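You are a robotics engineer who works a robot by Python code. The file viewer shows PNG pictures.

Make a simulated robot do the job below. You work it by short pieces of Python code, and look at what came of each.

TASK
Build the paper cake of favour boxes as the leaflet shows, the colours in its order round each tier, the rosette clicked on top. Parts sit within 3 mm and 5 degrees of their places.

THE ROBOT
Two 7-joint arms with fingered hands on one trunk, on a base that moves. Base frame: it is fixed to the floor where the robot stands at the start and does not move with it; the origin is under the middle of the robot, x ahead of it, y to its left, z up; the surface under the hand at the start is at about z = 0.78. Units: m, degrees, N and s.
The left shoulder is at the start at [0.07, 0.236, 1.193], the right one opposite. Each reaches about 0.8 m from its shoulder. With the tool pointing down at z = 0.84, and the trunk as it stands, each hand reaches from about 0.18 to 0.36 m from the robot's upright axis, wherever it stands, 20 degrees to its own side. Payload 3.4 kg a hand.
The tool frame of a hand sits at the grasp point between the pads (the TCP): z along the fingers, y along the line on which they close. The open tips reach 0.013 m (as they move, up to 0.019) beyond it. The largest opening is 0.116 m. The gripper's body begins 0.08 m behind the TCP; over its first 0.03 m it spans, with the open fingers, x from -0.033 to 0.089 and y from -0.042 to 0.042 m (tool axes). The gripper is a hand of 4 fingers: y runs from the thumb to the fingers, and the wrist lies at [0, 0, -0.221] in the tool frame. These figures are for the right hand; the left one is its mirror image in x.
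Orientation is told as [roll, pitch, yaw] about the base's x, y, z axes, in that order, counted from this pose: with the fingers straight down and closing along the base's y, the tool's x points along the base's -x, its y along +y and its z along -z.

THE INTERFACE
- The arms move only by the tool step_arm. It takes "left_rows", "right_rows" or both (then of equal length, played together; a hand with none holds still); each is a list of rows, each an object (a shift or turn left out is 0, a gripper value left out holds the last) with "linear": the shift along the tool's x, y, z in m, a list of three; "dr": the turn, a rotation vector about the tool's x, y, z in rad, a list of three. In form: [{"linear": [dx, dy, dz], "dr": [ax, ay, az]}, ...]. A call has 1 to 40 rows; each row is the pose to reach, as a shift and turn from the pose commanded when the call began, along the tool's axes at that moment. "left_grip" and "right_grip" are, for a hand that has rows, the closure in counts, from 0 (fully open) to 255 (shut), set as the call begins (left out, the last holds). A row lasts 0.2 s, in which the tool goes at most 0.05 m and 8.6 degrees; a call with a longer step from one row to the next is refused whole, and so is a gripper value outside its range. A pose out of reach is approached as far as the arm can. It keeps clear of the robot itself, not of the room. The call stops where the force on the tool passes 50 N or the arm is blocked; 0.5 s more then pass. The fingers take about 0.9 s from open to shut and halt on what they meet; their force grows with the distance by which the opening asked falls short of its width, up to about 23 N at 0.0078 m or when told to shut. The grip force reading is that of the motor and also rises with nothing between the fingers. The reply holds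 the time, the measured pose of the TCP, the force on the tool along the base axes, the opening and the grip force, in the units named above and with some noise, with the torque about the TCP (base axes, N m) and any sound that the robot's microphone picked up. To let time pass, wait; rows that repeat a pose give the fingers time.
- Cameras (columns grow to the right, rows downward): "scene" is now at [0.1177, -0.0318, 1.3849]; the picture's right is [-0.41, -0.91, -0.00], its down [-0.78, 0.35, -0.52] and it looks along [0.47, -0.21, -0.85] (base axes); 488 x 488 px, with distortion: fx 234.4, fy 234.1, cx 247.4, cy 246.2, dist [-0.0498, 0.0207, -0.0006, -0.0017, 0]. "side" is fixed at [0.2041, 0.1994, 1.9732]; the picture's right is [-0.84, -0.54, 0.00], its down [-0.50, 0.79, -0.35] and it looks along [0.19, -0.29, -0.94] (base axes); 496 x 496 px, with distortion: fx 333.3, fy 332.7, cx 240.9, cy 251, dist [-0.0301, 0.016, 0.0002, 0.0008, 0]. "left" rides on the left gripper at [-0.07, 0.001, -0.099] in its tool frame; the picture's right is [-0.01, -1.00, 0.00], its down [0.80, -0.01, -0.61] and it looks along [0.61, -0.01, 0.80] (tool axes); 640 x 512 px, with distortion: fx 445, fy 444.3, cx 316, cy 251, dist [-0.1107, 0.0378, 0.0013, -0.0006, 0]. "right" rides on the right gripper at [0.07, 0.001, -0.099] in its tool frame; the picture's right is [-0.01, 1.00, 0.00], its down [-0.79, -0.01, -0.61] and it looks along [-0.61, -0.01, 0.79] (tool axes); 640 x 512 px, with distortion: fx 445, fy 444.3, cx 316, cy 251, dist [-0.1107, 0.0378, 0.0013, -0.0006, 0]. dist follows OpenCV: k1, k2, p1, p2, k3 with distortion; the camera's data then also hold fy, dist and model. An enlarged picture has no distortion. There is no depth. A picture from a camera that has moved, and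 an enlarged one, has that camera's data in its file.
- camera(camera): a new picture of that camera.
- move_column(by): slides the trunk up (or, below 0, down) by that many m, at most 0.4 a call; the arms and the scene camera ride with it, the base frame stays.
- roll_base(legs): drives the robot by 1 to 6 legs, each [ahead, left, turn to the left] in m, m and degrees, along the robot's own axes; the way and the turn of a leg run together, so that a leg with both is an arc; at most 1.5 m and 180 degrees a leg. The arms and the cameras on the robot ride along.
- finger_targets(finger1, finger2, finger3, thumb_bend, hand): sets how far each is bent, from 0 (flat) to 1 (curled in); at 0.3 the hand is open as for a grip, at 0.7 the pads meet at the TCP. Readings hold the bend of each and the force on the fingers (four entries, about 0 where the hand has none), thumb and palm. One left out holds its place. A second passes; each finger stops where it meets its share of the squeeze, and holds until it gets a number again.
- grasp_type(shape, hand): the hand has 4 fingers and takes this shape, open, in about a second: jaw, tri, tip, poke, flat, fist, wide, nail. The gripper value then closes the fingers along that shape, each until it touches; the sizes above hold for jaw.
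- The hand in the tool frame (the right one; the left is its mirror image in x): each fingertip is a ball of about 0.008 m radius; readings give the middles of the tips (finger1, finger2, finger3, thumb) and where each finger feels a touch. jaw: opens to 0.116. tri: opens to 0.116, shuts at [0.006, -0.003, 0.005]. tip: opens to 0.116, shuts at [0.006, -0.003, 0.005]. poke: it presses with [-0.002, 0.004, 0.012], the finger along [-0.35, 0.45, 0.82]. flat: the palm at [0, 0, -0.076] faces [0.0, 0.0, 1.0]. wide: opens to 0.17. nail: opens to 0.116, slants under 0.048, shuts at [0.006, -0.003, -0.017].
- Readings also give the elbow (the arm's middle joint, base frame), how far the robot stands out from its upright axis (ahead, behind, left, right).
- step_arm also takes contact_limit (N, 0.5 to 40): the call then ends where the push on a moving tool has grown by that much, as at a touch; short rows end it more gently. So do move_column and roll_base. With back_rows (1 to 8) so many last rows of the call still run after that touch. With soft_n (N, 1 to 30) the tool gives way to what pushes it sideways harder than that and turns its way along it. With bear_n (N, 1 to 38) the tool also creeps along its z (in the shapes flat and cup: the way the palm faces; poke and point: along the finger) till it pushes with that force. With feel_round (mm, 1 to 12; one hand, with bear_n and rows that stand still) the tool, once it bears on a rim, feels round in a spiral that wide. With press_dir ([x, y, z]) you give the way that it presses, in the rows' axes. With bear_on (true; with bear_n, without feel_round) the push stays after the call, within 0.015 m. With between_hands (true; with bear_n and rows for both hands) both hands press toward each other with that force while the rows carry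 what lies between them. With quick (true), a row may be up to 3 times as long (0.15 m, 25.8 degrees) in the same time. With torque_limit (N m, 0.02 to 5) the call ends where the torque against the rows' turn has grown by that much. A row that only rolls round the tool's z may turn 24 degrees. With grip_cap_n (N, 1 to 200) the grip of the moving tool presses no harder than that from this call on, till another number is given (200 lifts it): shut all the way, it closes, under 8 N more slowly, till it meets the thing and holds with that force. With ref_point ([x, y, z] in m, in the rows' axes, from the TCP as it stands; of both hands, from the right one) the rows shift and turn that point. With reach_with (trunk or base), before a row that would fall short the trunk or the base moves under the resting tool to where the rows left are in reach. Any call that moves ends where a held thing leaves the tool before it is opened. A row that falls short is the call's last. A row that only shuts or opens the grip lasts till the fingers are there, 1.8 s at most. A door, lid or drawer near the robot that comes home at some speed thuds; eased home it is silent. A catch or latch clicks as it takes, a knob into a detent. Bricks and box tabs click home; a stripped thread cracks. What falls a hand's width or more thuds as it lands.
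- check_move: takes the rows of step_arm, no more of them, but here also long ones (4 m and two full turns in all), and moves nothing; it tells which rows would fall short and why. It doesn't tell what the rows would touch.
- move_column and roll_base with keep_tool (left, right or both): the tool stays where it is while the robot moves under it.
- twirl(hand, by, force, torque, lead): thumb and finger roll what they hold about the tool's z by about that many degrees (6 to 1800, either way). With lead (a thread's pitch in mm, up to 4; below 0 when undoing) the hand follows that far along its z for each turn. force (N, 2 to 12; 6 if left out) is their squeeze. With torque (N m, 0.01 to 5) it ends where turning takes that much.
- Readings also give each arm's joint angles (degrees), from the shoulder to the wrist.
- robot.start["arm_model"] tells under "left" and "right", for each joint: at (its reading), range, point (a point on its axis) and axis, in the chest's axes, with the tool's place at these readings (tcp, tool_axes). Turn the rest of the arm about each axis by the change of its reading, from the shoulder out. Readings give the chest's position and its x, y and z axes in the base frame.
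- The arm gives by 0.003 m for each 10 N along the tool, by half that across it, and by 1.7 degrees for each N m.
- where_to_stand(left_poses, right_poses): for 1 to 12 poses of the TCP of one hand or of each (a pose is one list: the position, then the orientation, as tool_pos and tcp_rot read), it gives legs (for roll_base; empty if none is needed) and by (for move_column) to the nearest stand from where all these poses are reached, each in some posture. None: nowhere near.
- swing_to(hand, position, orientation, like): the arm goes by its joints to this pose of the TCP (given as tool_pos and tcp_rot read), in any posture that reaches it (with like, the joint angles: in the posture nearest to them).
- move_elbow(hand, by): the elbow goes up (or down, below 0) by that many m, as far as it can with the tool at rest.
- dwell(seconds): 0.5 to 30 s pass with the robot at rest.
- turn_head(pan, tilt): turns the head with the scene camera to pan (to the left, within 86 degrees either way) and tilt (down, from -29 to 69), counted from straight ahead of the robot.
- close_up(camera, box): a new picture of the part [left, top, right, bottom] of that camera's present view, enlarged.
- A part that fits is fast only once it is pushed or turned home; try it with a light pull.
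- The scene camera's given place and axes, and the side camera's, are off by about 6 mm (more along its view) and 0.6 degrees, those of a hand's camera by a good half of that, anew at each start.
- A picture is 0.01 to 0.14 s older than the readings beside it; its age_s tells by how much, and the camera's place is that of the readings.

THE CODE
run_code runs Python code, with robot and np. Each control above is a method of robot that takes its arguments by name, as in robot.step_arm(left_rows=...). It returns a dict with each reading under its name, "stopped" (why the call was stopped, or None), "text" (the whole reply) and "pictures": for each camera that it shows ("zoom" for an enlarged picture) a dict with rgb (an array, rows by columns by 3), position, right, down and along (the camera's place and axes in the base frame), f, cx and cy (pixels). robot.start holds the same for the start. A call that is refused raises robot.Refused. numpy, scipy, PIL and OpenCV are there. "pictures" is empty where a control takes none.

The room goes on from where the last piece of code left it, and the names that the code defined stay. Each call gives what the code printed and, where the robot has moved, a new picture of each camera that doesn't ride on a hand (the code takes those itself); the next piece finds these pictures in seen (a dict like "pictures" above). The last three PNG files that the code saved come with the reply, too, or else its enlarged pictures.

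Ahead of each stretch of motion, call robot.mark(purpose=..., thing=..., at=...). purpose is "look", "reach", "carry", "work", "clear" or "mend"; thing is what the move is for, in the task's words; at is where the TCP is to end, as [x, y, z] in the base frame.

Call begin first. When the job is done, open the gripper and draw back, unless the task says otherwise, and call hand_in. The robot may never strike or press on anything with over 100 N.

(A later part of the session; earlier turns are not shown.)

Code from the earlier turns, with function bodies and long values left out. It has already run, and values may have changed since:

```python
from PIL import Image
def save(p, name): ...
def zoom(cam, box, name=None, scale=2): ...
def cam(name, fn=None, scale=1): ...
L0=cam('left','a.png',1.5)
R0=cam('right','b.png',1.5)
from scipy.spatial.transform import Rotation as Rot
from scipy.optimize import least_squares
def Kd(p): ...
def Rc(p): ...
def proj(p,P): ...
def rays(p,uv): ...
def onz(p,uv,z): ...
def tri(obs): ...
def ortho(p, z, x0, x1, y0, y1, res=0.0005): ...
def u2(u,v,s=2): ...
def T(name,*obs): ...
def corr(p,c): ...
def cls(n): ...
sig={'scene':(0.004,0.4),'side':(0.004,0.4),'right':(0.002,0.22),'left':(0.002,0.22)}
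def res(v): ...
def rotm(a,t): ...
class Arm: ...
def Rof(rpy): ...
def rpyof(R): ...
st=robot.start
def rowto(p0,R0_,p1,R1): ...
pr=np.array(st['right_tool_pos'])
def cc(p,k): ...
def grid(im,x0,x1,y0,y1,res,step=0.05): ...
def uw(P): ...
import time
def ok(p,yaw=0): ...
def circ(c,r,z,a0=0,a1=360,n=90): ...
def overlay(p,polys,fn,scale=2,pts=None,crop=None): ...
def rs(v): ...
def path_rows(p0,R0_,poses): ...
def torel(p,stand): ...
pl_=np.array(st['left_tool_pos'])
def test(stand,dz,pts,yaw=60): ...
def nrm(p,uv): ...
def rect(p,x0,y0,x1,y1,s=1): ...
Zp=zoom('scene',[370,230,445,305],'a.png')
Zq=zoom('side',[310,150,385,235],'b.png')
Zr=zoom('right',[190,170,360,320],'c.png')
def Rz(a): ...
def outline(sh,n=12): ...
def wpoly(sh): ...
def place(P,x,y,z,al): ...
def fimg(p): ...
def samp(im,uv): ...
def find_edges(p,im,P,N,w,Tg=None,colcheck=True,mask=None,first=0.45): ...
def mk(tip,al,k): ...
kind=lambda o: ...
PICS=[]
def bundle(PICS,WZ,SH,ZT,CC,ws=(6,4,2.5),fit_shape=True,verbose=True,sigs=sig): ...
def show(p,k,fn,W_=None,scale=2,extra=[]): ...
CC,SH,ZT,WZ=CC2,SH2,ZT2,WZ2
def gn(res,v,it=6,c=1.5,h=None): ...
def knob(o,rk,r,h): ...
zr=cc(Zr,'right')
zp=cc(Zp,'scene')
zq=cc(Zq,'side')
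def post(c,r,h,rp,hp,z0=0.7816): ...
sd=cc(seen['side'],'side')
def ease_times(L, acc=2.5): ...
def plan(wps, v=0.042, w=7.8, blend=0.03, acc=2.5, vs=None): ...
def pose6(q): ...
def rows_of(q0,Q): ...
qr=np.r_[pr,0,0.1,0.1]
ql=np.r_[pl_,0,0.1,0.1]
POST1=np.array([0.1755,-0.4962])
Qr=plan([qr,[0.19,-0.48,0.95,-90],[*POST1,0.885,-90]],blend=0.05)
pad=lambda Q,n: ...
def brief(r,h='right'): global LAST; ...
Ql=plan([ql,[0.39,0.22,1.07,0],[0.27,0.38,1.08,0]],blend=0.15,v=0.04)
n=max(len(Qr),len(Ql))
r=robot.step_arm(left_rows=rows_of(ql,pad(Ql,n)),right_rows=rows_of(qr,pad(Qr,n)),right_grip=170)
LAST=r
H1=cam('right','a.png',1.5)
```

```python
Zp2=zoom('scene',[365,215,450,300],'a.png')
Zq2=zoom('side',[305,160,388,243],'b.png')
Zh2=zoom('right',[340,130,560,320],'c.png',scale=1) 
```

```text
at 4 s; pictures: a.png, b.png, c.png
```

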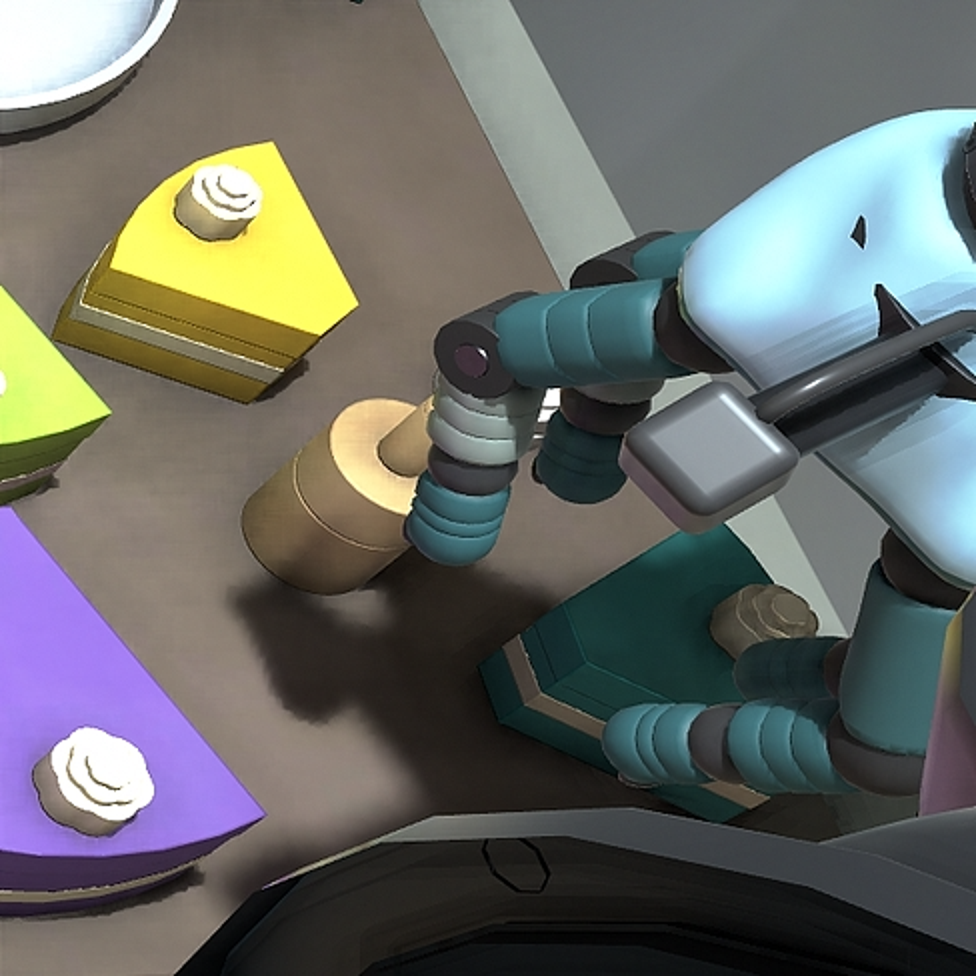

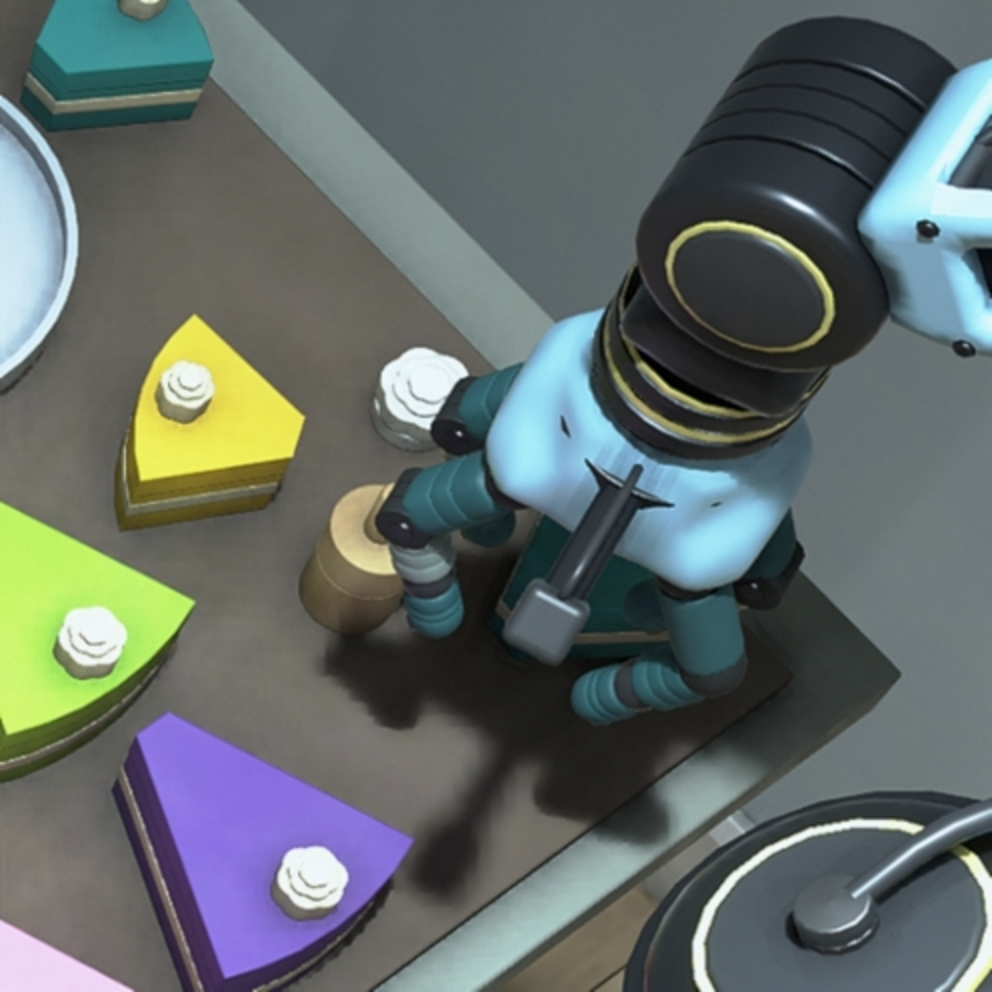

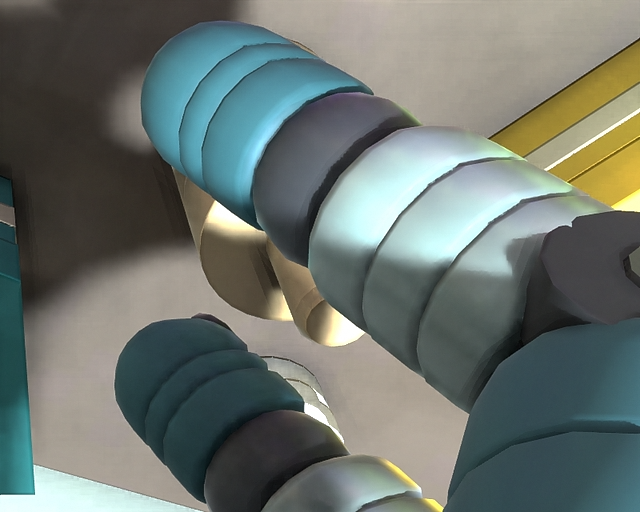

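```python
print({k:v for k,v in Zp2.items() if k!='rgb'})
def fit_wedge(pics,o,w0=None,ws=(8,4,2.5),fitz=False,z=None,verbose=False):
    # pics: corrected pictures with '_f'
    v=np.r_[(WZ[o] if w0 is None else w0),ZT[kind(o)] if z is None else z]; z0=v[3]; P,N=outline(SH[kind(o)],16); vin=v.copy()
    for w in ws:
        M=[]
        for q in pics:
            e,n,okk=find_edges(q,fimg(q),place(P,v[0],v[1],v[3],v[2]),N@Rz(v[2]).T,w)
            if okk.sum()>=10: M.append((q,e[okk],n[okk],okk))
        if not M: return None
        def res(u):
            r=np.concatenate([((proj(q,place(P[okk],u[0],u[1],u[3],u[2]))-e)*n).sum(1)/0.5 for q,e,n,okk in M])
            return np.r_[r,(u[3]-z0)/(0.01 if fitz else 1e-6),(u[:3]-vin[:3])/[0.02,0.02,20]],len(r)
        v,r,cov=gn(res,v,c=max(1,w/2))
    return v,int((np.abs(r[:-4])<2).sum()),len(r)-4,float(np.median(np.abs(r[:-4]))*0.5)
P1b=[('scene',zoom('scene',b)) for b in [[228,195,312,279],[228,240,312,324],[285,180,369,264],[305,222,389,306],[345,175,429,259]]]
P1b+=[('side',zoom('side',b)) for b in [[205,190,288,273],[235,180,318,263],[245,225,328,308],[275,190,358,273],[268,140,351,223]]]
pc=[cc(p,k) for k,p in P1b]
for o in WZ:
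    f=fit_wedge(pc,o)
    print(o,None if f is None else (np.round((f[0][:2]-WZ[o][:2])*1000,1),round(f[0][2]-WZ[o][2],2),f[1:]))
zp2=cc(Zp2,'scene'); zq2=cc(Zq2,'side'); h1=cc(H1,'right')
print(onz(zp2,[u2(316,533)],0.7816),onz(zq2,[u2(350,588)],0.7816),onz(cc(Zh2,'right'),[(335,318)],0.848))
c=onz(zp2,[u2(316,533)],0.7816)[0]
overlay(zp2,post(c,0.016,0.0445,0.006,0.022),'a.png'); overlay(zq2,post(c,0.016,0.0445,0.006,0.022),'b.png')
show(H1,'right','c.png',scale=1.5,extra=post(c,0.016,0.0445,0.006,0.022))
```

```text
{'position': array([ 0.1154, -0.0295,  1.3849]), 'right': array([-0.4122, -0.9111,  0.0001]), 'down': array([-0.7768,  0.3514, -0.5226]), 'along': array([ 0.4761, -0.2154, -0.8526]), 'f': 1269.8, 'cx': -646.2, 'cy': 179.8, 'age_s': 0.026}
G1 (array([0., 0.]), np.float64(0.02), (143, 143, 0.06406167546106636))
G2 (array([-0.1,  0.1]), np.float64(0.05), (295, 295, 0.11294023384939772))
O1 (array([0.2, 0.2]), np.float64(0.0), (171, 171, 0.12049368348582754))
O2 (array([0. , 0.1]), np.float64(0.05), (239, 239, 0.11538242850846901))
P1 (array([0., 0.]), np.float64(0.03), (267, 267, 0.08806808174363244))
P2 (array([-0.,  0.]), np.float64(0.01), (204, 204, 0.08025419550881169))
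V1 (array([-0.1,  0. ]), np.float64(-0.04), (222, 222, 0.21594385178600195))
V2 (array([-0. ,  0.2]), np.float64(-0.02), (119, 119, 0.23278375283090144))
p1 (array([0.2, 0.1]), np.float64(0.06), (104, 104, 0.07426411836316944))
p2 (array([-0. ,  0.1]), np.float64(-0.03), (166, 166, 0.13231759409120772))
y1 (array([0.1, 0. ]), np.float64(0.01), (156, 156, 0.1305205601586082))
y2 (array([0. , 0.1]), np.float64(0.2), (169, 169, 0.09441424499469625))
t2 (array([-0.5, -4.3]), np.float64(-5.26), (8, 12, 0.10543160143468794))
t1 (array([-2.3, -1. ]), np.float64(5.47), (91, 94, 0.14137412773241032))
[[ 0.2309 -0.5334  0.7816]] [[ 0.2298 -0.5313  0.7816]] [[ 0.2271 -0.5273  0.848 ]]
at 4 s; pictures: a.png, b.png, c.png
```

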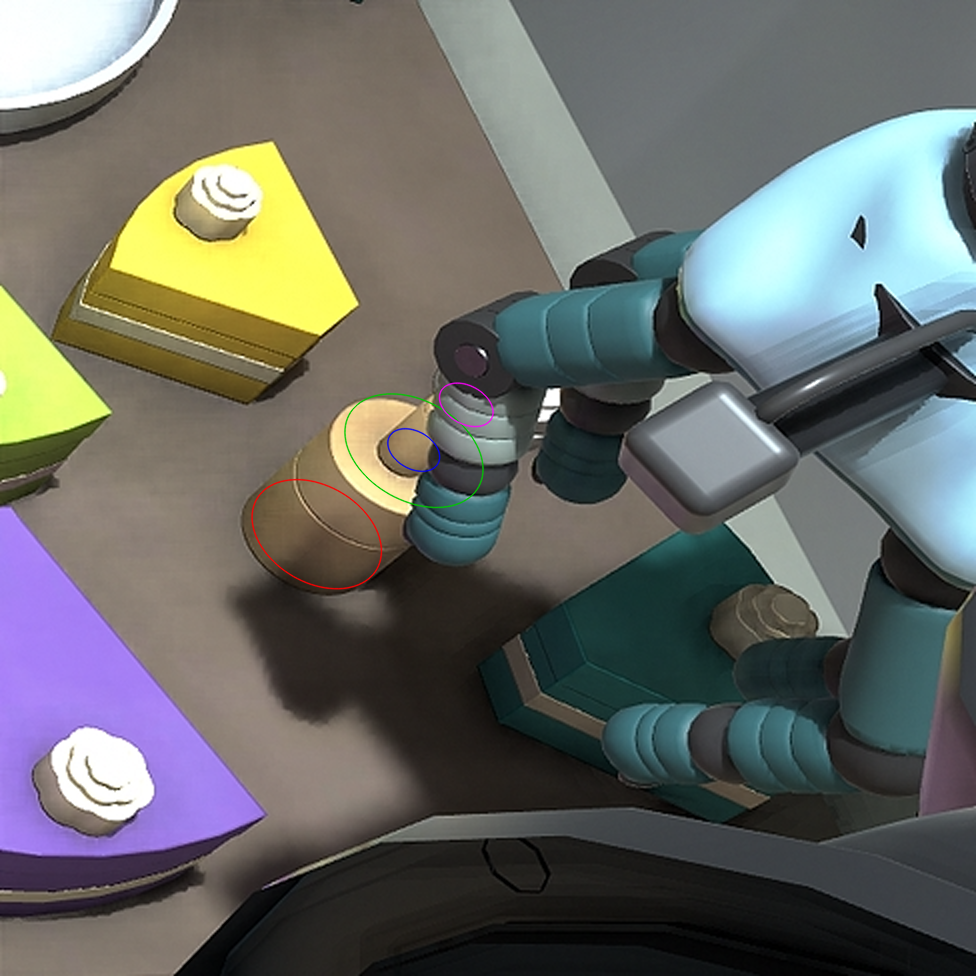

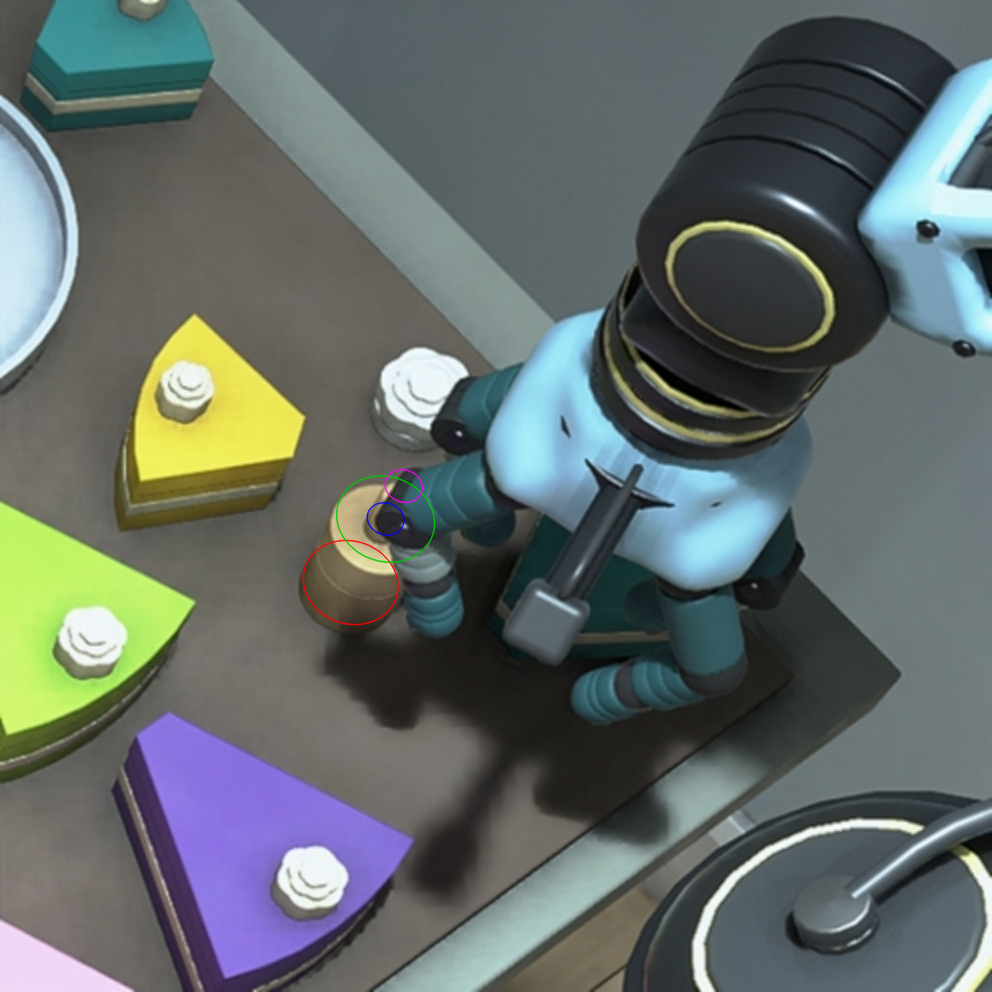

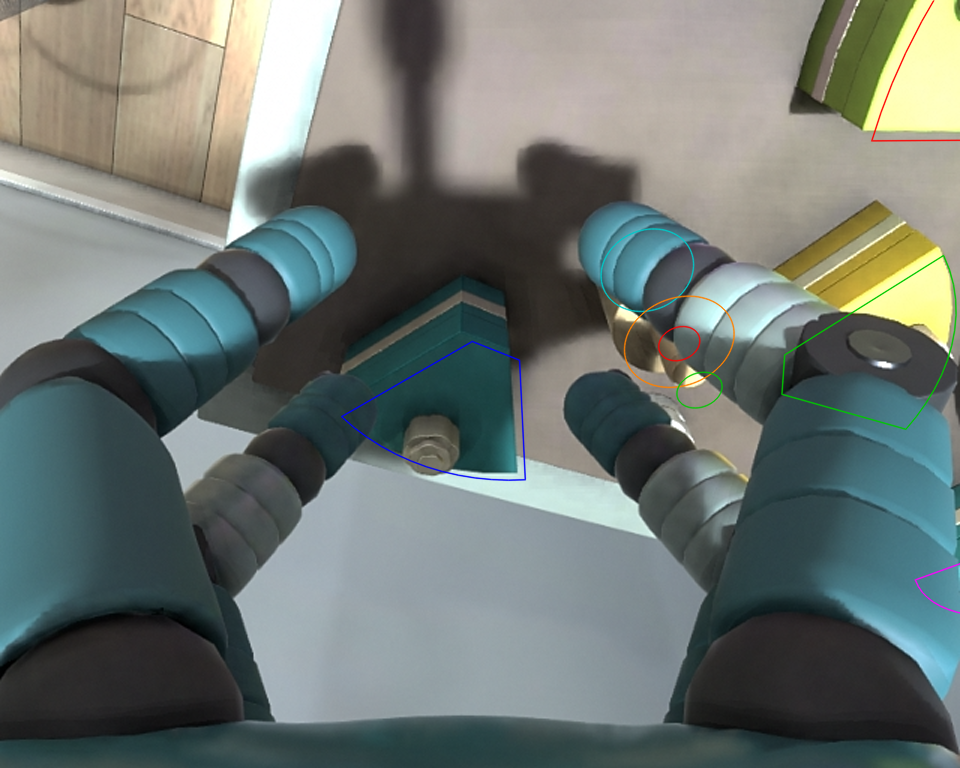

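```python
WZ['t1']=fit_wedge(pc,'t1',ws=(10,8,4,2.5))[0][:3]; WZ['t1']=fit_wedge(pc,'t1')[0][:3]
pc0=[cc(p,k) for k,p in [PICS[4],PICS[8],('scene',Zp)]]
f=fit_wedge(pc0,'t2',ws=(4,3,2.5)); print(f); WZ['t2']=f[0][:3]; print(WZ['t1'])
PH1=[('right',H1)]
def bundle(PICS,WZ,SH,ZT,CC,ws=(6,4,2.5),sigs=sig,extra=None,only=None,pp=None):
    on=list(WZ); cams=[k for k in CC]; pp=pp or {}
    def unpack(v):
        i=0; c={}
        for k in cams: c[k]=v[i:i+6]; i+=6
        sh={'B':v[i:i+5],'s':v[i+5:i+10]}; z={'B':v[i+10],'s':v[i+11]}; i+=12
        return c,sh,z,{o:v[i+3*j:i+3*j+3] for j,o in enumerate(on)}
    v=np.r_[np.concatenate([CC[k] for k in cams]),SH['B'],SH['s'],ZT['B'],ZT['s'],np.concatenate([WZ[o] for o in on])]
    v0=v.copy()
    for w in ws:
        c,sh,z,W_=unpack(v); M=[]
        for ip,(k,p) in enumerate(PICS):
            im=fimg(p); q=corr(p,c[k])
            for o in on:
                P,N=outline(sh[kind(o)]); Pw=place(P,*W_[o][:2],z[kind(o)],W_[o][2]); Nw=N@Rz(W_[o][2]).T
                e,n,okk=find_edges(q,im,Pw,Nw,w)
                if okk.sum()>=10: M.append((ip,o,e[okk],n[okk],okk))
        def res(v):
            c,sh,z,W_=unpack(v); Ps={k:outline(sh[k])[0] for k in 'Bs'}; Q=[corr(p,c[k]) for k,p in PICS]; r=[]
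            for ip,o,e,n,okk in M:
                r.append(((proj(Q[ip],place(Ps[kind(o)][okk],*W_[o][:2],z[kind(o)],W_[o][2]))-e)*n).sum(1)/0.5)
            nd=sum(len(x) for x in r)
            if extra: r.append(extra(c,sh,z,W_))
            for k in cams: r.append(c[k][:3]/sigs[k][0]/np.array([1,1,1.5])); r.append(c[k][3:]/np.radians(sigs[k][1]))
            r.append([(sh['B'][0]-sh['B'][1]/np.tan(np.radians(22.5)))/1e-6,(sh['s'][0]-sh['s'][1]/np.tan(np.radians(30)))/1e-6]); r.append((v-v0)[6*len(cams)+12:]*np.tile([50,50,0.1],len(on)))
            return np.concatenate(r),nd
        v,r,cov=gn(res,v,it=3,c=max(1,w/2)); print('w',w,'n',len(r),'med',np.median(np.abs(r))*0.5)
    return unpack(v),M,r,cov
# first pull the new view in with corner points
hp={'t2':[(0,(462,331)),(1,(509,348)),(2,(517,472))],'G2':[(0,(864,128))]}
def corners(o,W_,sh,z): a,b,c,d,e=sh[kind(o)]; return place(np.array([[a,b,0],[a,-b,0],[c,d,0],[c,-d,0]]),*W_[o][:2],z[kind(o)],W_[o][2])
print((proj(h1,corners('t2',WZ,SH,ZT))+.5)*1.5-.5,(proj(h1,corners('G2',WZ,SH,ZT))+.5)*1.5-.5,(proj(h1,corners('y2',WZ,SH,ZT))+.5)*1.5-.5)
Zh3=zoom('right',[200,170,400,330],'a.png',scale=1.5 if False else 2); Zh4=zoom('right',[470,0,640,250],'b.png')
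```

```text
(array([   0.184 ,   -0.5266, -115.428 ,    0.8193]), 108, 123, 0.21333386237379665)
[   0.4156   -0.6249 -111.5276]
[[520.2413 356.3345]
 [472.5769 337.775 ]
 [526.7944 476.6885]
 [342.1545 414.0969]] [[1207.2639  138.238 ]
 [1271.4548   81.1198]
 [ 871.3355  140.3455]
 [1196.4582 -299.7932]] [[784.2057 354.4259]
 [781.4227 393.7917]
 [943.0896 254.9825]
 [905.4336 428.7578]]
at 4 s; pictures: a.png, b.png
```

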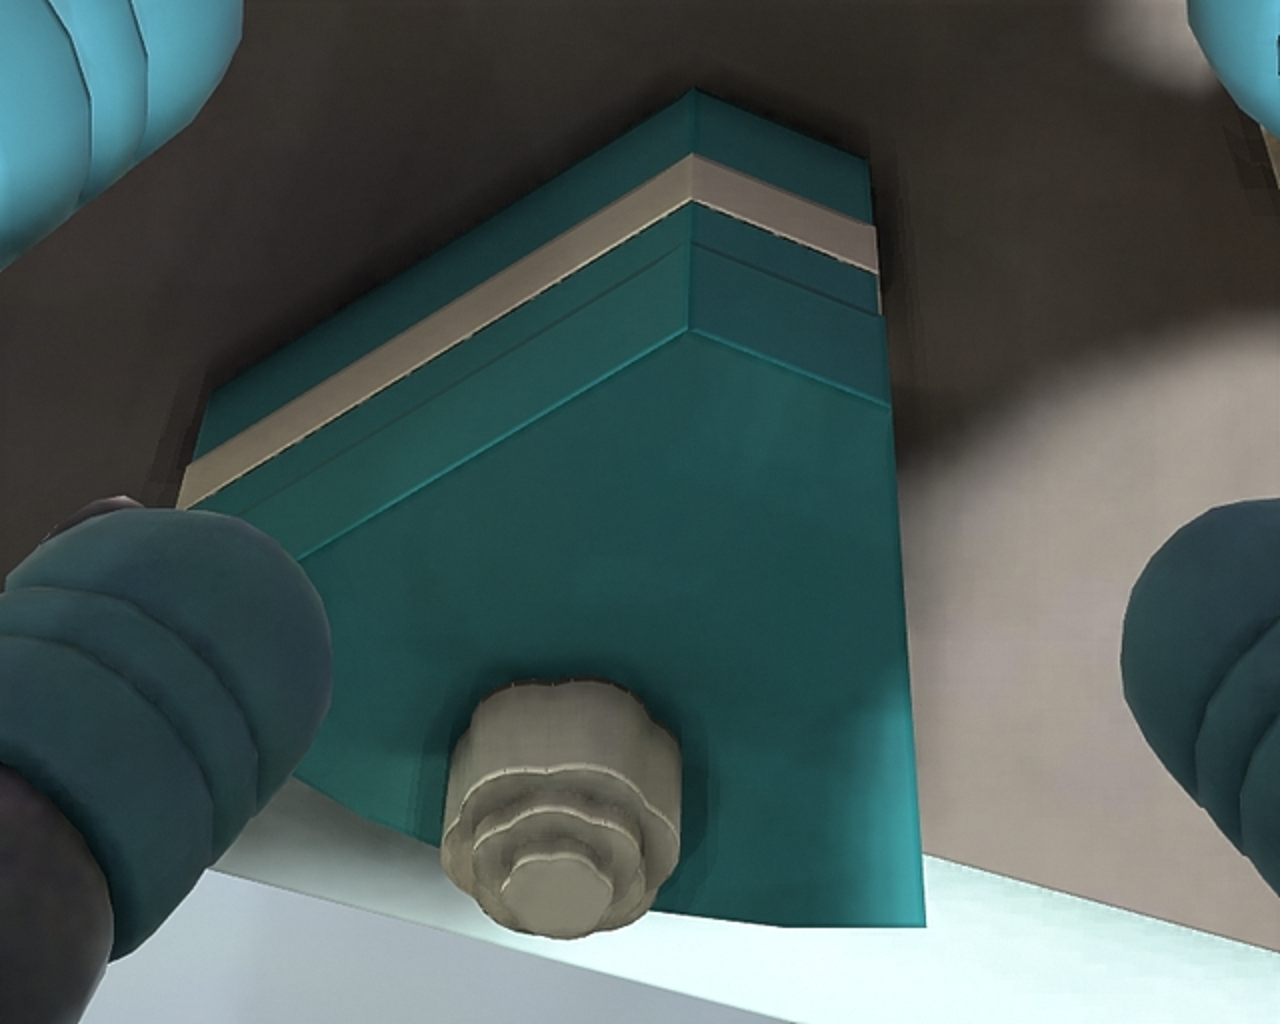

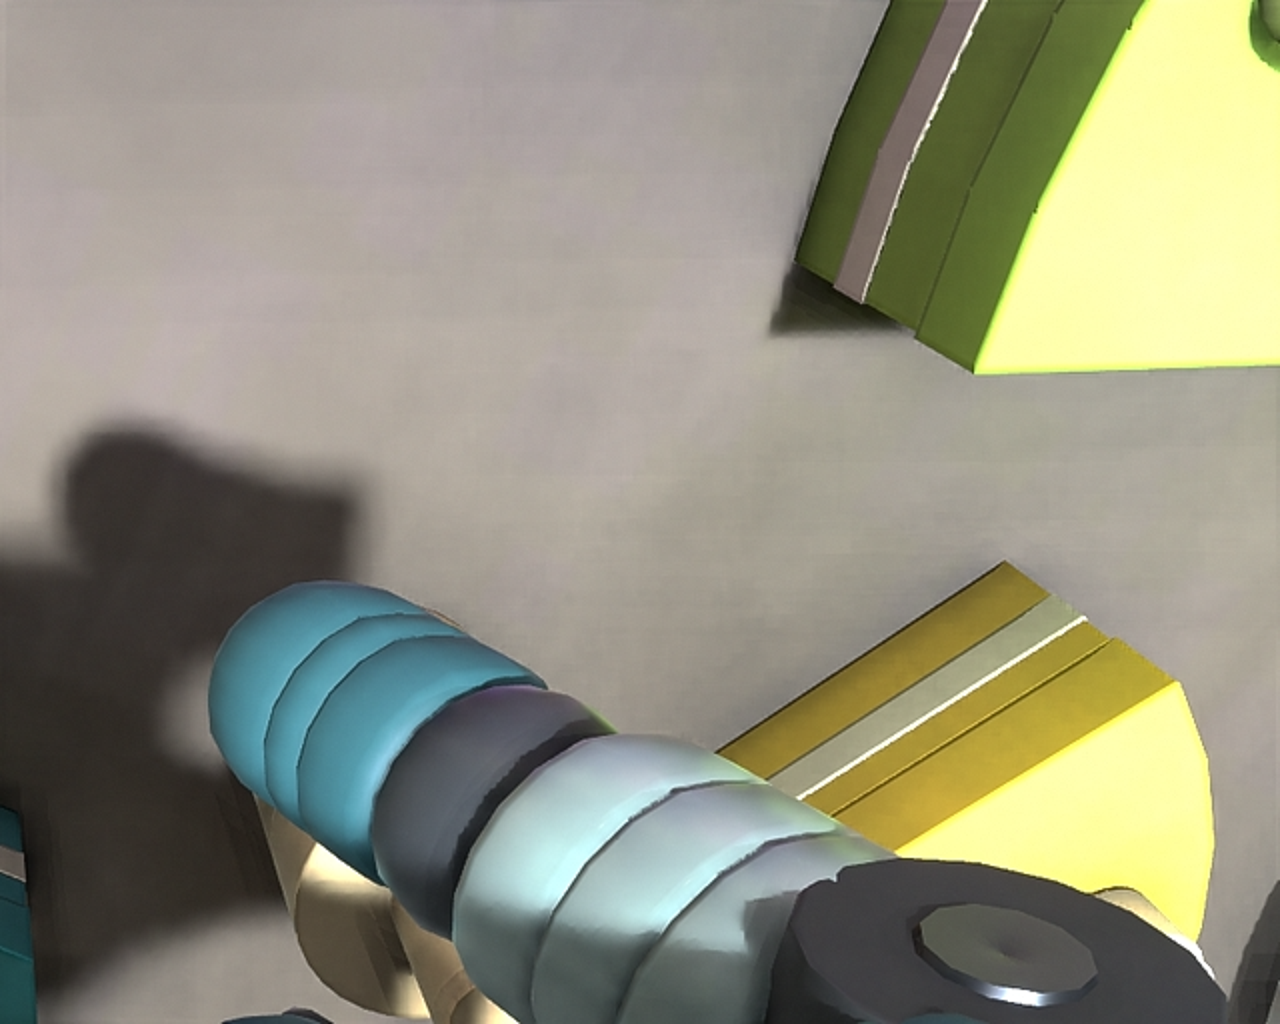

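```python
cp=[(Zh3,'t2',1,(689,329)),(Zh3,'t2',0,(891,409)),(Zh3,'t2',2,(926,927)),(Zh4,'G2',2,(975,373)),(Zh4,'y2',2,(1180,684))]
def extra(c,sh,z,W_):
    return np.concatenate([(proj(corr(p,c['right']),corners(o,W_,sh,z)[i])[0]-u2(*uv))/0.3 for p,o,i,uv in cp])
ALL=PICS+P1b
t0=time.time()
(CC2,SH2,ZT2,WZ2),M,r_,cov=bundle(ALL,WZ,SH,ZT,CC,ws=(4,3),extra=extra)
print(time.time()-t0, extra(CC2,SH2,ZT2,WZ2)*0.3)
sdv=np.sqrt(np.diag(cov))
for i,k in enumerate(CC2): print(k,CC2[k][:3]*1000,np.degrees(CC2[k][3:]),'sd',sdv[6*i:6*i+3]*1000)
print(ZT2,SH2)
for o in WZ2: print(o,WZ2[o],(WZ2[o]-WZ[o])[:2]*1000)
```

```text
w 4 n 3908 med 0.11890357082253236
w 3 n 3902 med 0.11850375038736354
12.199997901916504 [-0.3496  0.1143  0.4017 -0.0442  0.0952  0.2928  0.4971  0.0787 -0.7595 -0.5851]
scene [-4.6724  4.9438 11.9841] [-0.1431 -0.4033 -0.345 ] sd [0.441  1.0026 1.3859]
side [-0.9319  1.398  -0.1011] [ 0.3036 -0.1895  0.0927] sd [1.0846 1.0529 1.5964]
right [ 1.4339  1.1121 -1.4318] [ 0.3687  0.0925 -0.0028] sd [0.1578 0.9644 1.2554]
left [ 0.4408 -0.3522  0.4676] [-0.1589 -0.3361  0.1765] sd [0.6782 1.0916 1.3304]
{'B': np.float64(0.8281009363052824), 's': np.float64(0.8221402448769024)} {'B': array([0.0165, 0.0068, 0.0968, 0.0401, 0.1047]), 's': array([0.0137, 0.0079, 0.0585, 0.0339, 0.0675])}
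G1 [  0.3838  -0.1492 158.8018] [-1.1099  1.7602]
G2 [  0.3734  -0.4673 158.8417] [-1.4664  3.2201]
O1 [ 0.4192 -0.2305 61.6052] [-1.346   2.1813]
O2 [  0.4947  -0.4374 155.3565] [-1.9897  2.9366]
P1 [  0.4456  -0.2805 158.8224] [-1.5786  2.3103]
P2 [  0.3115  -0.3359 158.8486] [-0.9407  2.803 ]
V1 [ 0.2728 -0.271  72.9911] [-0.752   2.5526]
V2 [  0.2752  -0.4294 158.8222] [-0.8708  3.29  ]
p1 [  0.5629  -0.2132 158.7805] [-2.2579  1.9208]
p2 [  0.5761  -0.4008 158.9231] [-2.5754  2.7417]
y1 [  0.5322  -0.2926 158.8117] [-2.1829  2.2937]
y2 [ 0.2549 -0.5488 11.9855] [-0.9492  4.035 ]
t2 [   0.1833   -0.5227 -115.5623] [-0.7222  3.8334]
t1 [   0.4138   -0.6214 -111.6475] [-1.8348  3.4995]
at 4 s; pictures: none, as the robot has not moved
```

```python
CC,SH,ZT,WZ=CC2,SH2,ZT2,WZ2
zp2=cc(Zp2,'scene'); zq2=cc(Zq2,'side'); zh3=cc(Zh3,'right'); zh4=cc(Zh4,'right')
for p,o,i,uv in [(zh3,'t2',1,(694,87)),(zh3,'t2',0,(868,158)),(zh3,'t2',3,(209,393)),(zh4,'G2',2,(796,260)),(zh4,'y2',2,(1005,561))]:
    c=corners(o,WZ,SH,ZT)[i]; s=least_squares(lambda z:proj(p,[c[0],c[1],z[0]])[0]-u2(*uv),[0.78]); print(o,s.x,s.fun)
ZM=0.785
def fit_circles(items,v0,model,ws=(6,3,2),prior=None,first=0.6):
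    # model(v)-> list of (cx,cy,z,r); items: (picture, circle index, a0, a1, sign)
    v=np.array(v0,float); prior=np.full(len(v),0.01) if prior is None else np.array(prior,float)
    for w in ws:
        cs=model(v); M=[]
        for q,ci,a0,a1,sg in items:
            n=max(8,int(abs(a1-a0)/5)); an=np.radians(np.linspace(a0,a1,n)); N=np.c_[np.cos(an),np.sin(an),np.zeros(n)]
            cx,cy,z,r=cs[ci]; e,nn,okk=find_edges(q,fimg(q),N*r+[cx,cy,z],N*sg,w,colcheck=False,first=first)
            if okk.sum()>3: M.append((q,ci,N[okk],e[okk],nn[okk]))
        def res(u):
            cs=model(u); r=np.concatenate([((proj(q,N*cs[ci][3]+cs[ci][:3])-e)*nn).sum(1)/0.5 for q,ci,N,e,nn in M])
            return np.r_[r,(u-v0)/prior],len(r)
        v,r,cov=gn(res,v,c=max(1,w/2))
    return v,int((np.abs(r)<2).sum()),len(r),float(np.median(np.abs(r))*0.5),M
mp=lambda v:[np.array([v[0],v[1],ZM,v[2]]),np.array([v[0],v[1],v[3],v[2]])]
f=fit_circles([(zp2,0,50,170,1),(zp2,1,-10,150,1),(zq2,0,20,160,1),(zq2,1,-20,110,1)],[0.2285,-0.5275,0.016,0.8285],mp,ws=(8,5,3,2)); print(f[:4])
POST1=f[0][:2]
overlay(zp2,post(POST1,f[0][2],f[0][3]-ZM,0.006,0.022,ZM),'a.png'); overlay(zh4,post(POST1,f[0][2],f[0][3]-ZM,0.006,0.022,ZM),'b.png',scale=1.5)
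def dist_poly(p,P):
    a=P[:-1,:2]; b=P[1:,:2]; t=np.clip(((p-a)*(b-a)).sum(1)/(((b-a)**2).sum(1)+1e-12),0,1); return np.linalg.norm(a+(b-a)*t[:,None]-p,axis=1).min()
for psi in range(-180,1,15):
    R=Rof([0,0,psi]); d=min(dist_poly((R@[sx*0.019,sy*0.027,0])[:2]+POST1,place(wpoly(SH[kind(o)]),*WZ[o][:2],0,WZ[o][2])) for sx in (-1,1) for sy in (-1,1) for o in WZ)
    print(psi,round(d*1000,1),end='; ')
```

```text
t2 [0.7869] [0.4235 0.0114]
t2 [0.7863] [ 2.376  -0.1801]
t2 [0.7864] [-2.6358 -0.7133]
G2 [0.7868] [-1.7254  2.951 ]
y2 [0.7865] [ 1.5437 -2.0876]
(array([ 0.2297, -0.526 ,  0.0164,  0.8278]), 101, 112, 0.15804008297349198)
-180 20.6; -165 13.2; -150 7.1; -135 7.8; -120 13.9; -105 14.2; -90 11.1; -75 6.0; -60 9.6; -45 14.4; -30 15.1; -15 19.1; 0 20.6;
at 4 s; pictures: a.png, b.png
```

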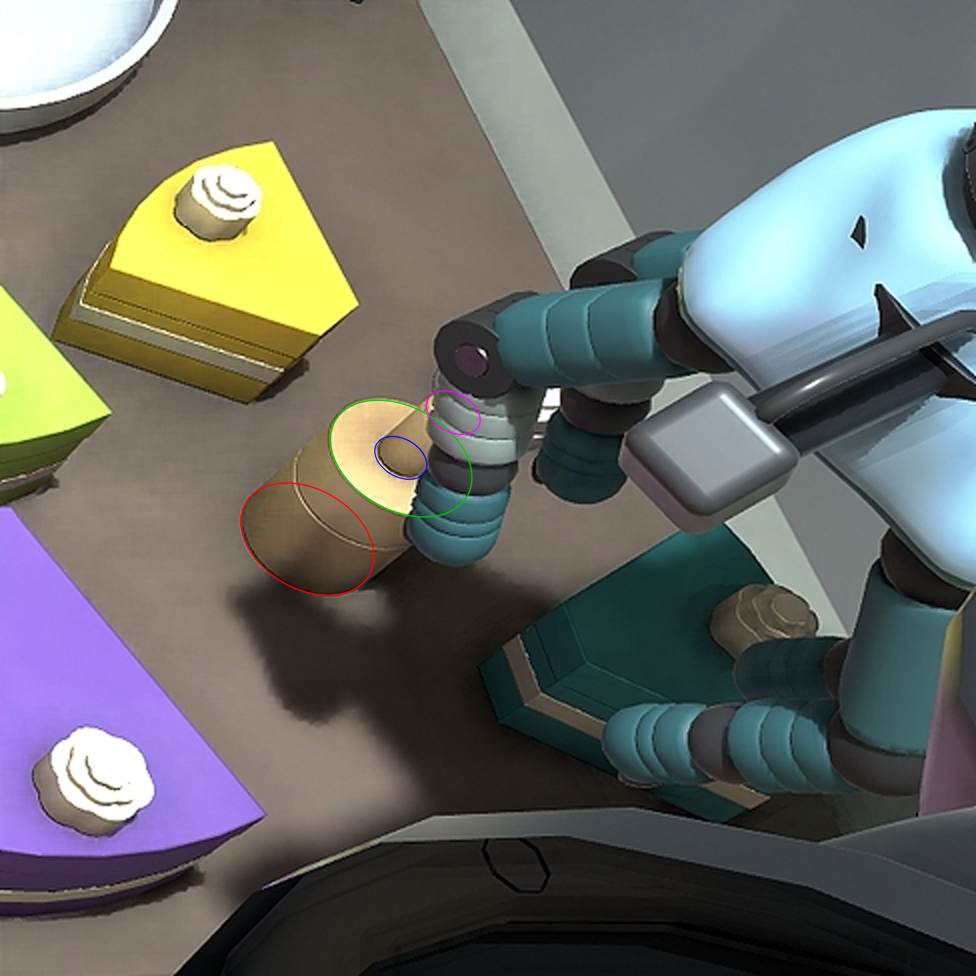

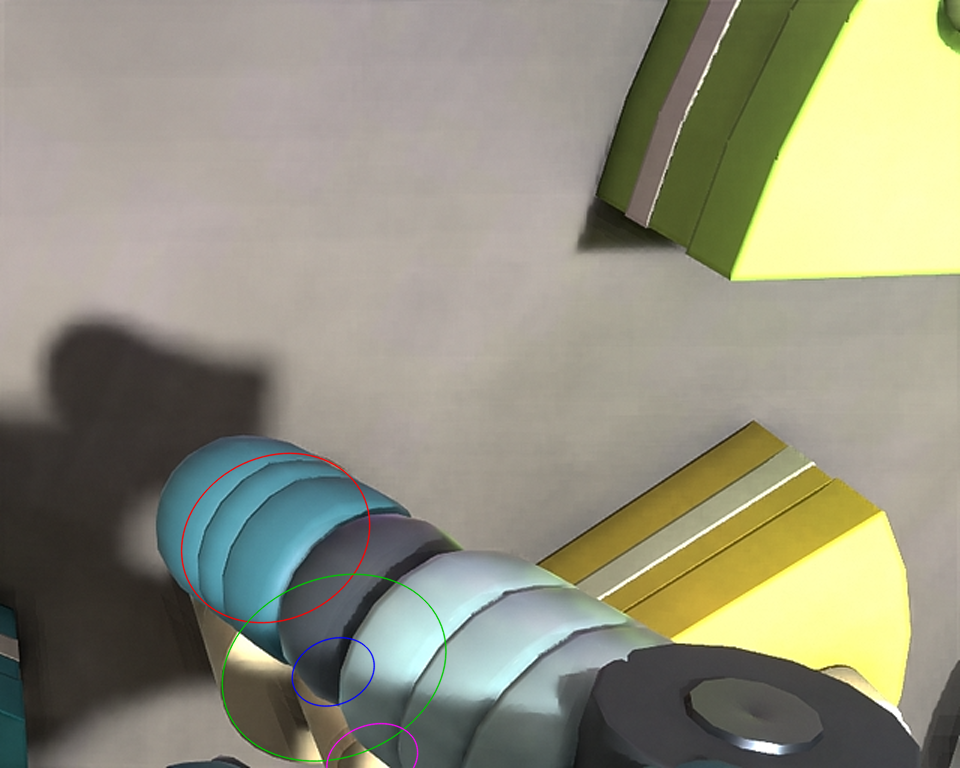

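```python
ZM=0.7865
def orth(R): U,_,Vt=np.linalg.svd(R); return U@Vt
MS=[(np.array(st['right_tool_pos']),Rof(st['right_tcp_rot']),R0),(np.array(LAST['right_tool_pos']),Rof(LAST['right_tcp_rot']),H1)]
def mount():
    m=np.array([R.T@(p['position']-t) for t,R,p in MS]); Rm=Rot.from_matrix([R.T@orth(Rc(p)).T for t,R,p in MS])
    return m.mean(0),Rm.mean().as_matrix(),m.std(0),np.degrees((Rm.mean().inv()*Rm).as_rotvec()).std(0)
print(mount())
Mp=np.array([0.070,0.001,-0.0995]); MR=mount()[1]
YAW=-90.
def tool_from(p):
    R=orth(Rc(p)).T@MR.T; t=p['position']-R@Mp; e=rpyof(R)
    return np.r_[t,e[2]+360*np.round((YAW-e[2])/360),e[0],e[1]]
HP=H1; CUR=tool_from(H1); print(CUR)
def run(Q,check=True,**kw):
    global HP,CUR,YAW,LAST
    rows=rows_of(CUR,Q)
    if check:
        c=robot.check_move(right_rows=rows)
        if 'every row is in reach' not in c['text']: print(c['text']); raise RuntimeError('not in reach')
    r=robot.step_arm(right_rows=rows,**kw); YAW=Q[-1][3] if not r['stopped'] else CUR[3]+((r['right_tcp_rot'][2]-CUR[3]+180)%360-180)
    after(r); print('   rows',len(rows),'err mm',np.round((CUR[:3]-Q[-1][:3])*1000,1),'deg',np.round(CUR[3:]-Q[-1][3:],2)); return r
def after(r):
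    global HP,CUR
    brief(r); HP=cam('right'); CUR=tool_from(HP); MS.append((np.array(r['right_tool_pos']),Rof(r['right_tcp_rot']),HP))
def go(wps,v=0.042,w=7.8,blend=0.03,acc=2.5,vs=None,hold=0,**kw):
    Q=plan([CUR]+list(wps),v,w,blend,acc,vs); return run(pad(Q,len(Q)+hold),**kw)
robot.mark(purpose='reach',thing='big centre post',at=[*POST1,0.823])
r=go([[*POST1,0.876,-5]],right_grip=178)
h2=cc(HP,'right'); overlay(h2,post(POST1,0.0164,0.8285-ZM,0.006,0.022,ZM),'a.png',scale=1.5)
print(r['right_fingertips'])
```

```text
(array([ 0.0707,  0.001 , -0.0998]), array([[-0.0094, -0.7941, -0.6077],
       [ 1.    , -0.0077, -0.0054],
       [-0.0004, -0.6077,  0.7942]]), array([0.0002, 0.0001, 0.0001]), array([0.0177, 0.0667, 0.0013]))
[  0.1723  -0.4947   0.8849 -89.9584  -0.0478   0.1818]
t 7.2 stop None pos [0.2317, -0.5272, 0.8774] rot [-0.2, -0.2, -4.9] F [-0.1, -0.1, -0.2] T [0.0, 0.0, 0.04] w 0.0344 gf 0.1
   q [55.1, 120.9, -87.3, 118.7, 92.5, -57.2, -87.6] elbow [-0.0211, -0.4851, 1.2617] chest [0.0017, -0.0006, 1.1925] ff [0.1, 0.1, 0.0, 0.0, 0.0, 0.1]
   >> right joints allow a turn about the tool's z of: [260.0, -80.0]
   rows 14 err mm [ 3.3 -0.9  1. ] deg [ 0.15 -0.16 -0.12]
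[[0.0191, 0.0245, 0.0049], [-0.0188, 0.0252, 0.0046], [-0.018, -0.0245, 0.005], [0.0189, -0.0261, 0.0049]]
at 7 s; pictures: scene, side, a.png
```

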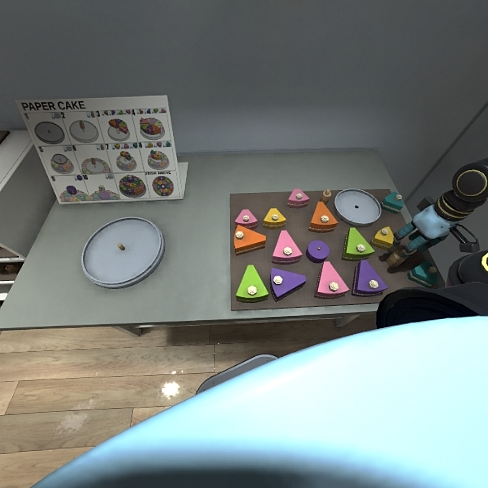

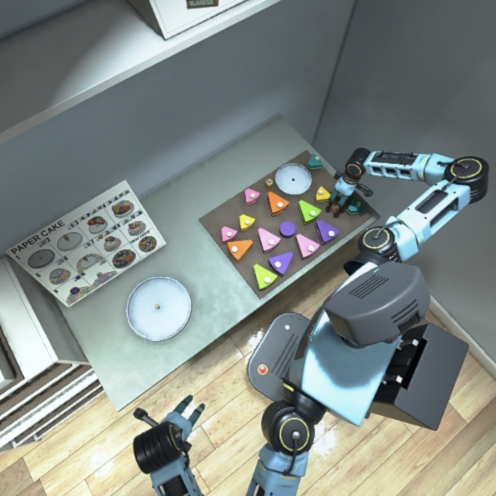

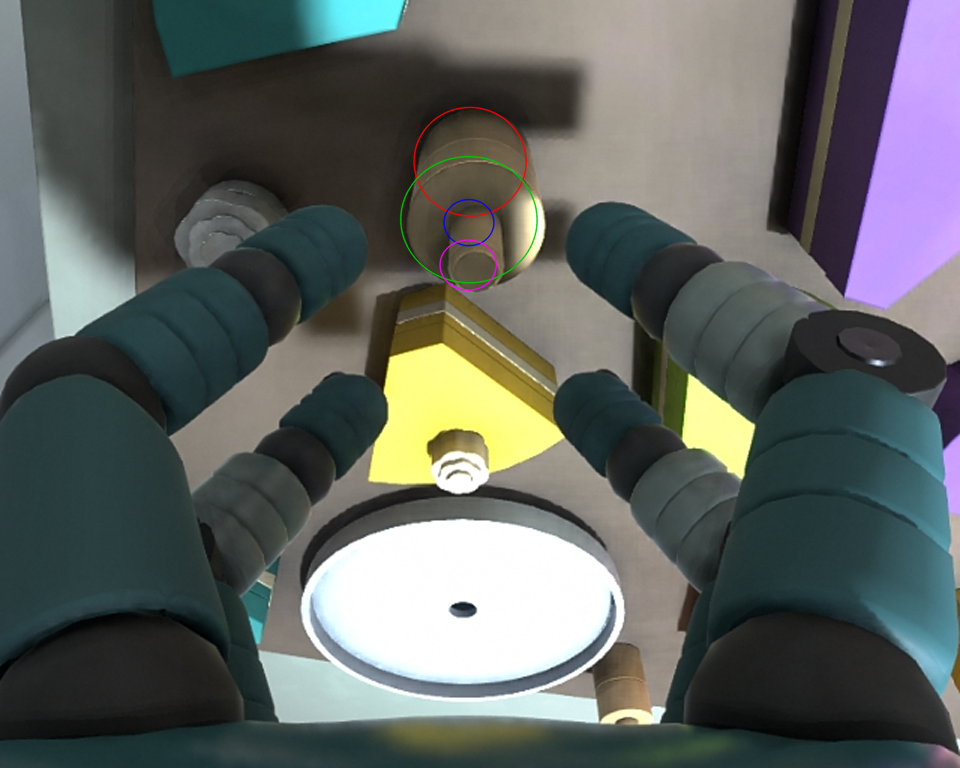

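```python
H2=HP; Zh5=zoom('right',[215,50,415,340]); Zh6=zoom('right',[190,300,430,480],'b.png'); Zh7=zoom('right',[480,0,640,220]); Zh8=zoom('right',[80,0,300,190])
print((proj(cc(Zh5,'right'),corners('y2',WZ,SH,ZT))+.5)*2-.5)
save(Zh5,'a.png'); Image.open('a.png').resize((1280,1024),Image.BICUBIC).save('a.png')
ALL2=ALL+[('right',Zh5),('right',Zh7),('right',Zh8),('right',Zh3),('right',Zh4)]
(CC2,SH2,ZT2,WZ2),M,r_,cov=bundle(ALL2,WZ,SH,ZT,CC,ws=(14,8,4,3),extra=extra)
print(extra(CC2,SH2,ZT2,WZ2)*0.3)
sdv=np.sqrt(np.diag(cov))
for i,k in enumerate(CC2): print(k,CC2[k][:3]*1000,np.degrees(CC2[k][3:]),'sd',sdv[6*i:6*i+3]*1000)
print(ZT2,SH2)
i=0
for ip,o,e,n,okk in M:
    rr=r_[i:i+len(e)]; i+=len(e)
    if ip>=len(ALL): print(ip,o,len(e),np.round(np.median(np.abs(rr))*0.5,2))
for o in ('y2','t2','V2','G1'): print(o,WZ2[o],(WZ2[o]-WZ[o])[:2]*1000)
```

```text
[[561.034  625.9864]
 [440.4846 657.5004]
 [849.1927 840.2966]
 [389.3478 944.4657]]
w 14 n 3704 med 0.15583361221662367
w 8 n 3865 med 0.13755685262155687
w 4 n 4017 med 0.12846756184686733
w 3 n 4008 med 0.12660626219219262
[-0.7344  0.0462  0.2905 -0.1946  0.1458  0.7703  0.984   0.2118 -0.8025 -0.8982]
scene [-2.6253  6.8168 11.5119] [-0.1061 -0.6193 -0.5359] sd [0.222  0.8673 1.3437]
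side [4.2698 1.491  0.7359] [ 0.2304 -0.3901 -0.1107] sd [0.5048 0.8712 1.5284]
right [ 1.0818 -0.1053 -1.4527] [ 0.2745  0.3944 -0.1309] sd [0.0772 0.9573 1.255 ]
left [-0.6251  1.3865  1.7319] [-0.1979 -0.2176 -0.0291] sd [0.3568 0.9943 1.2858]
{'B': np.float64(0.8288799294864484), 's': np.float64(0.8230391532175801)} {'B': array([0.0164, 0.0068, 0.0966, 0.04  , 0.1045]), 's': array([0.0136, 0.0079, 0.0583, 0.0337, 0.0673])}
25 y2 33 0.26
26 V2 17 0.12
27 t2 14 0.12
28 t2 30 0.19
29 y2 13 1.6
y2 [ 0.255  -0.5471 12.4265] [0.1659 1.7638]
t2 [   0.1838   -0.5211 -115.2867] [0.5093 1.6576]
V2 [  0.2749  -0.4279 159.1448] [-0.3468  1.5075]
G1 [  0.3819  -0.1481 159.0583] [-1.8844  1.0332]
at 7 s; pictures: b.png, a.png
```

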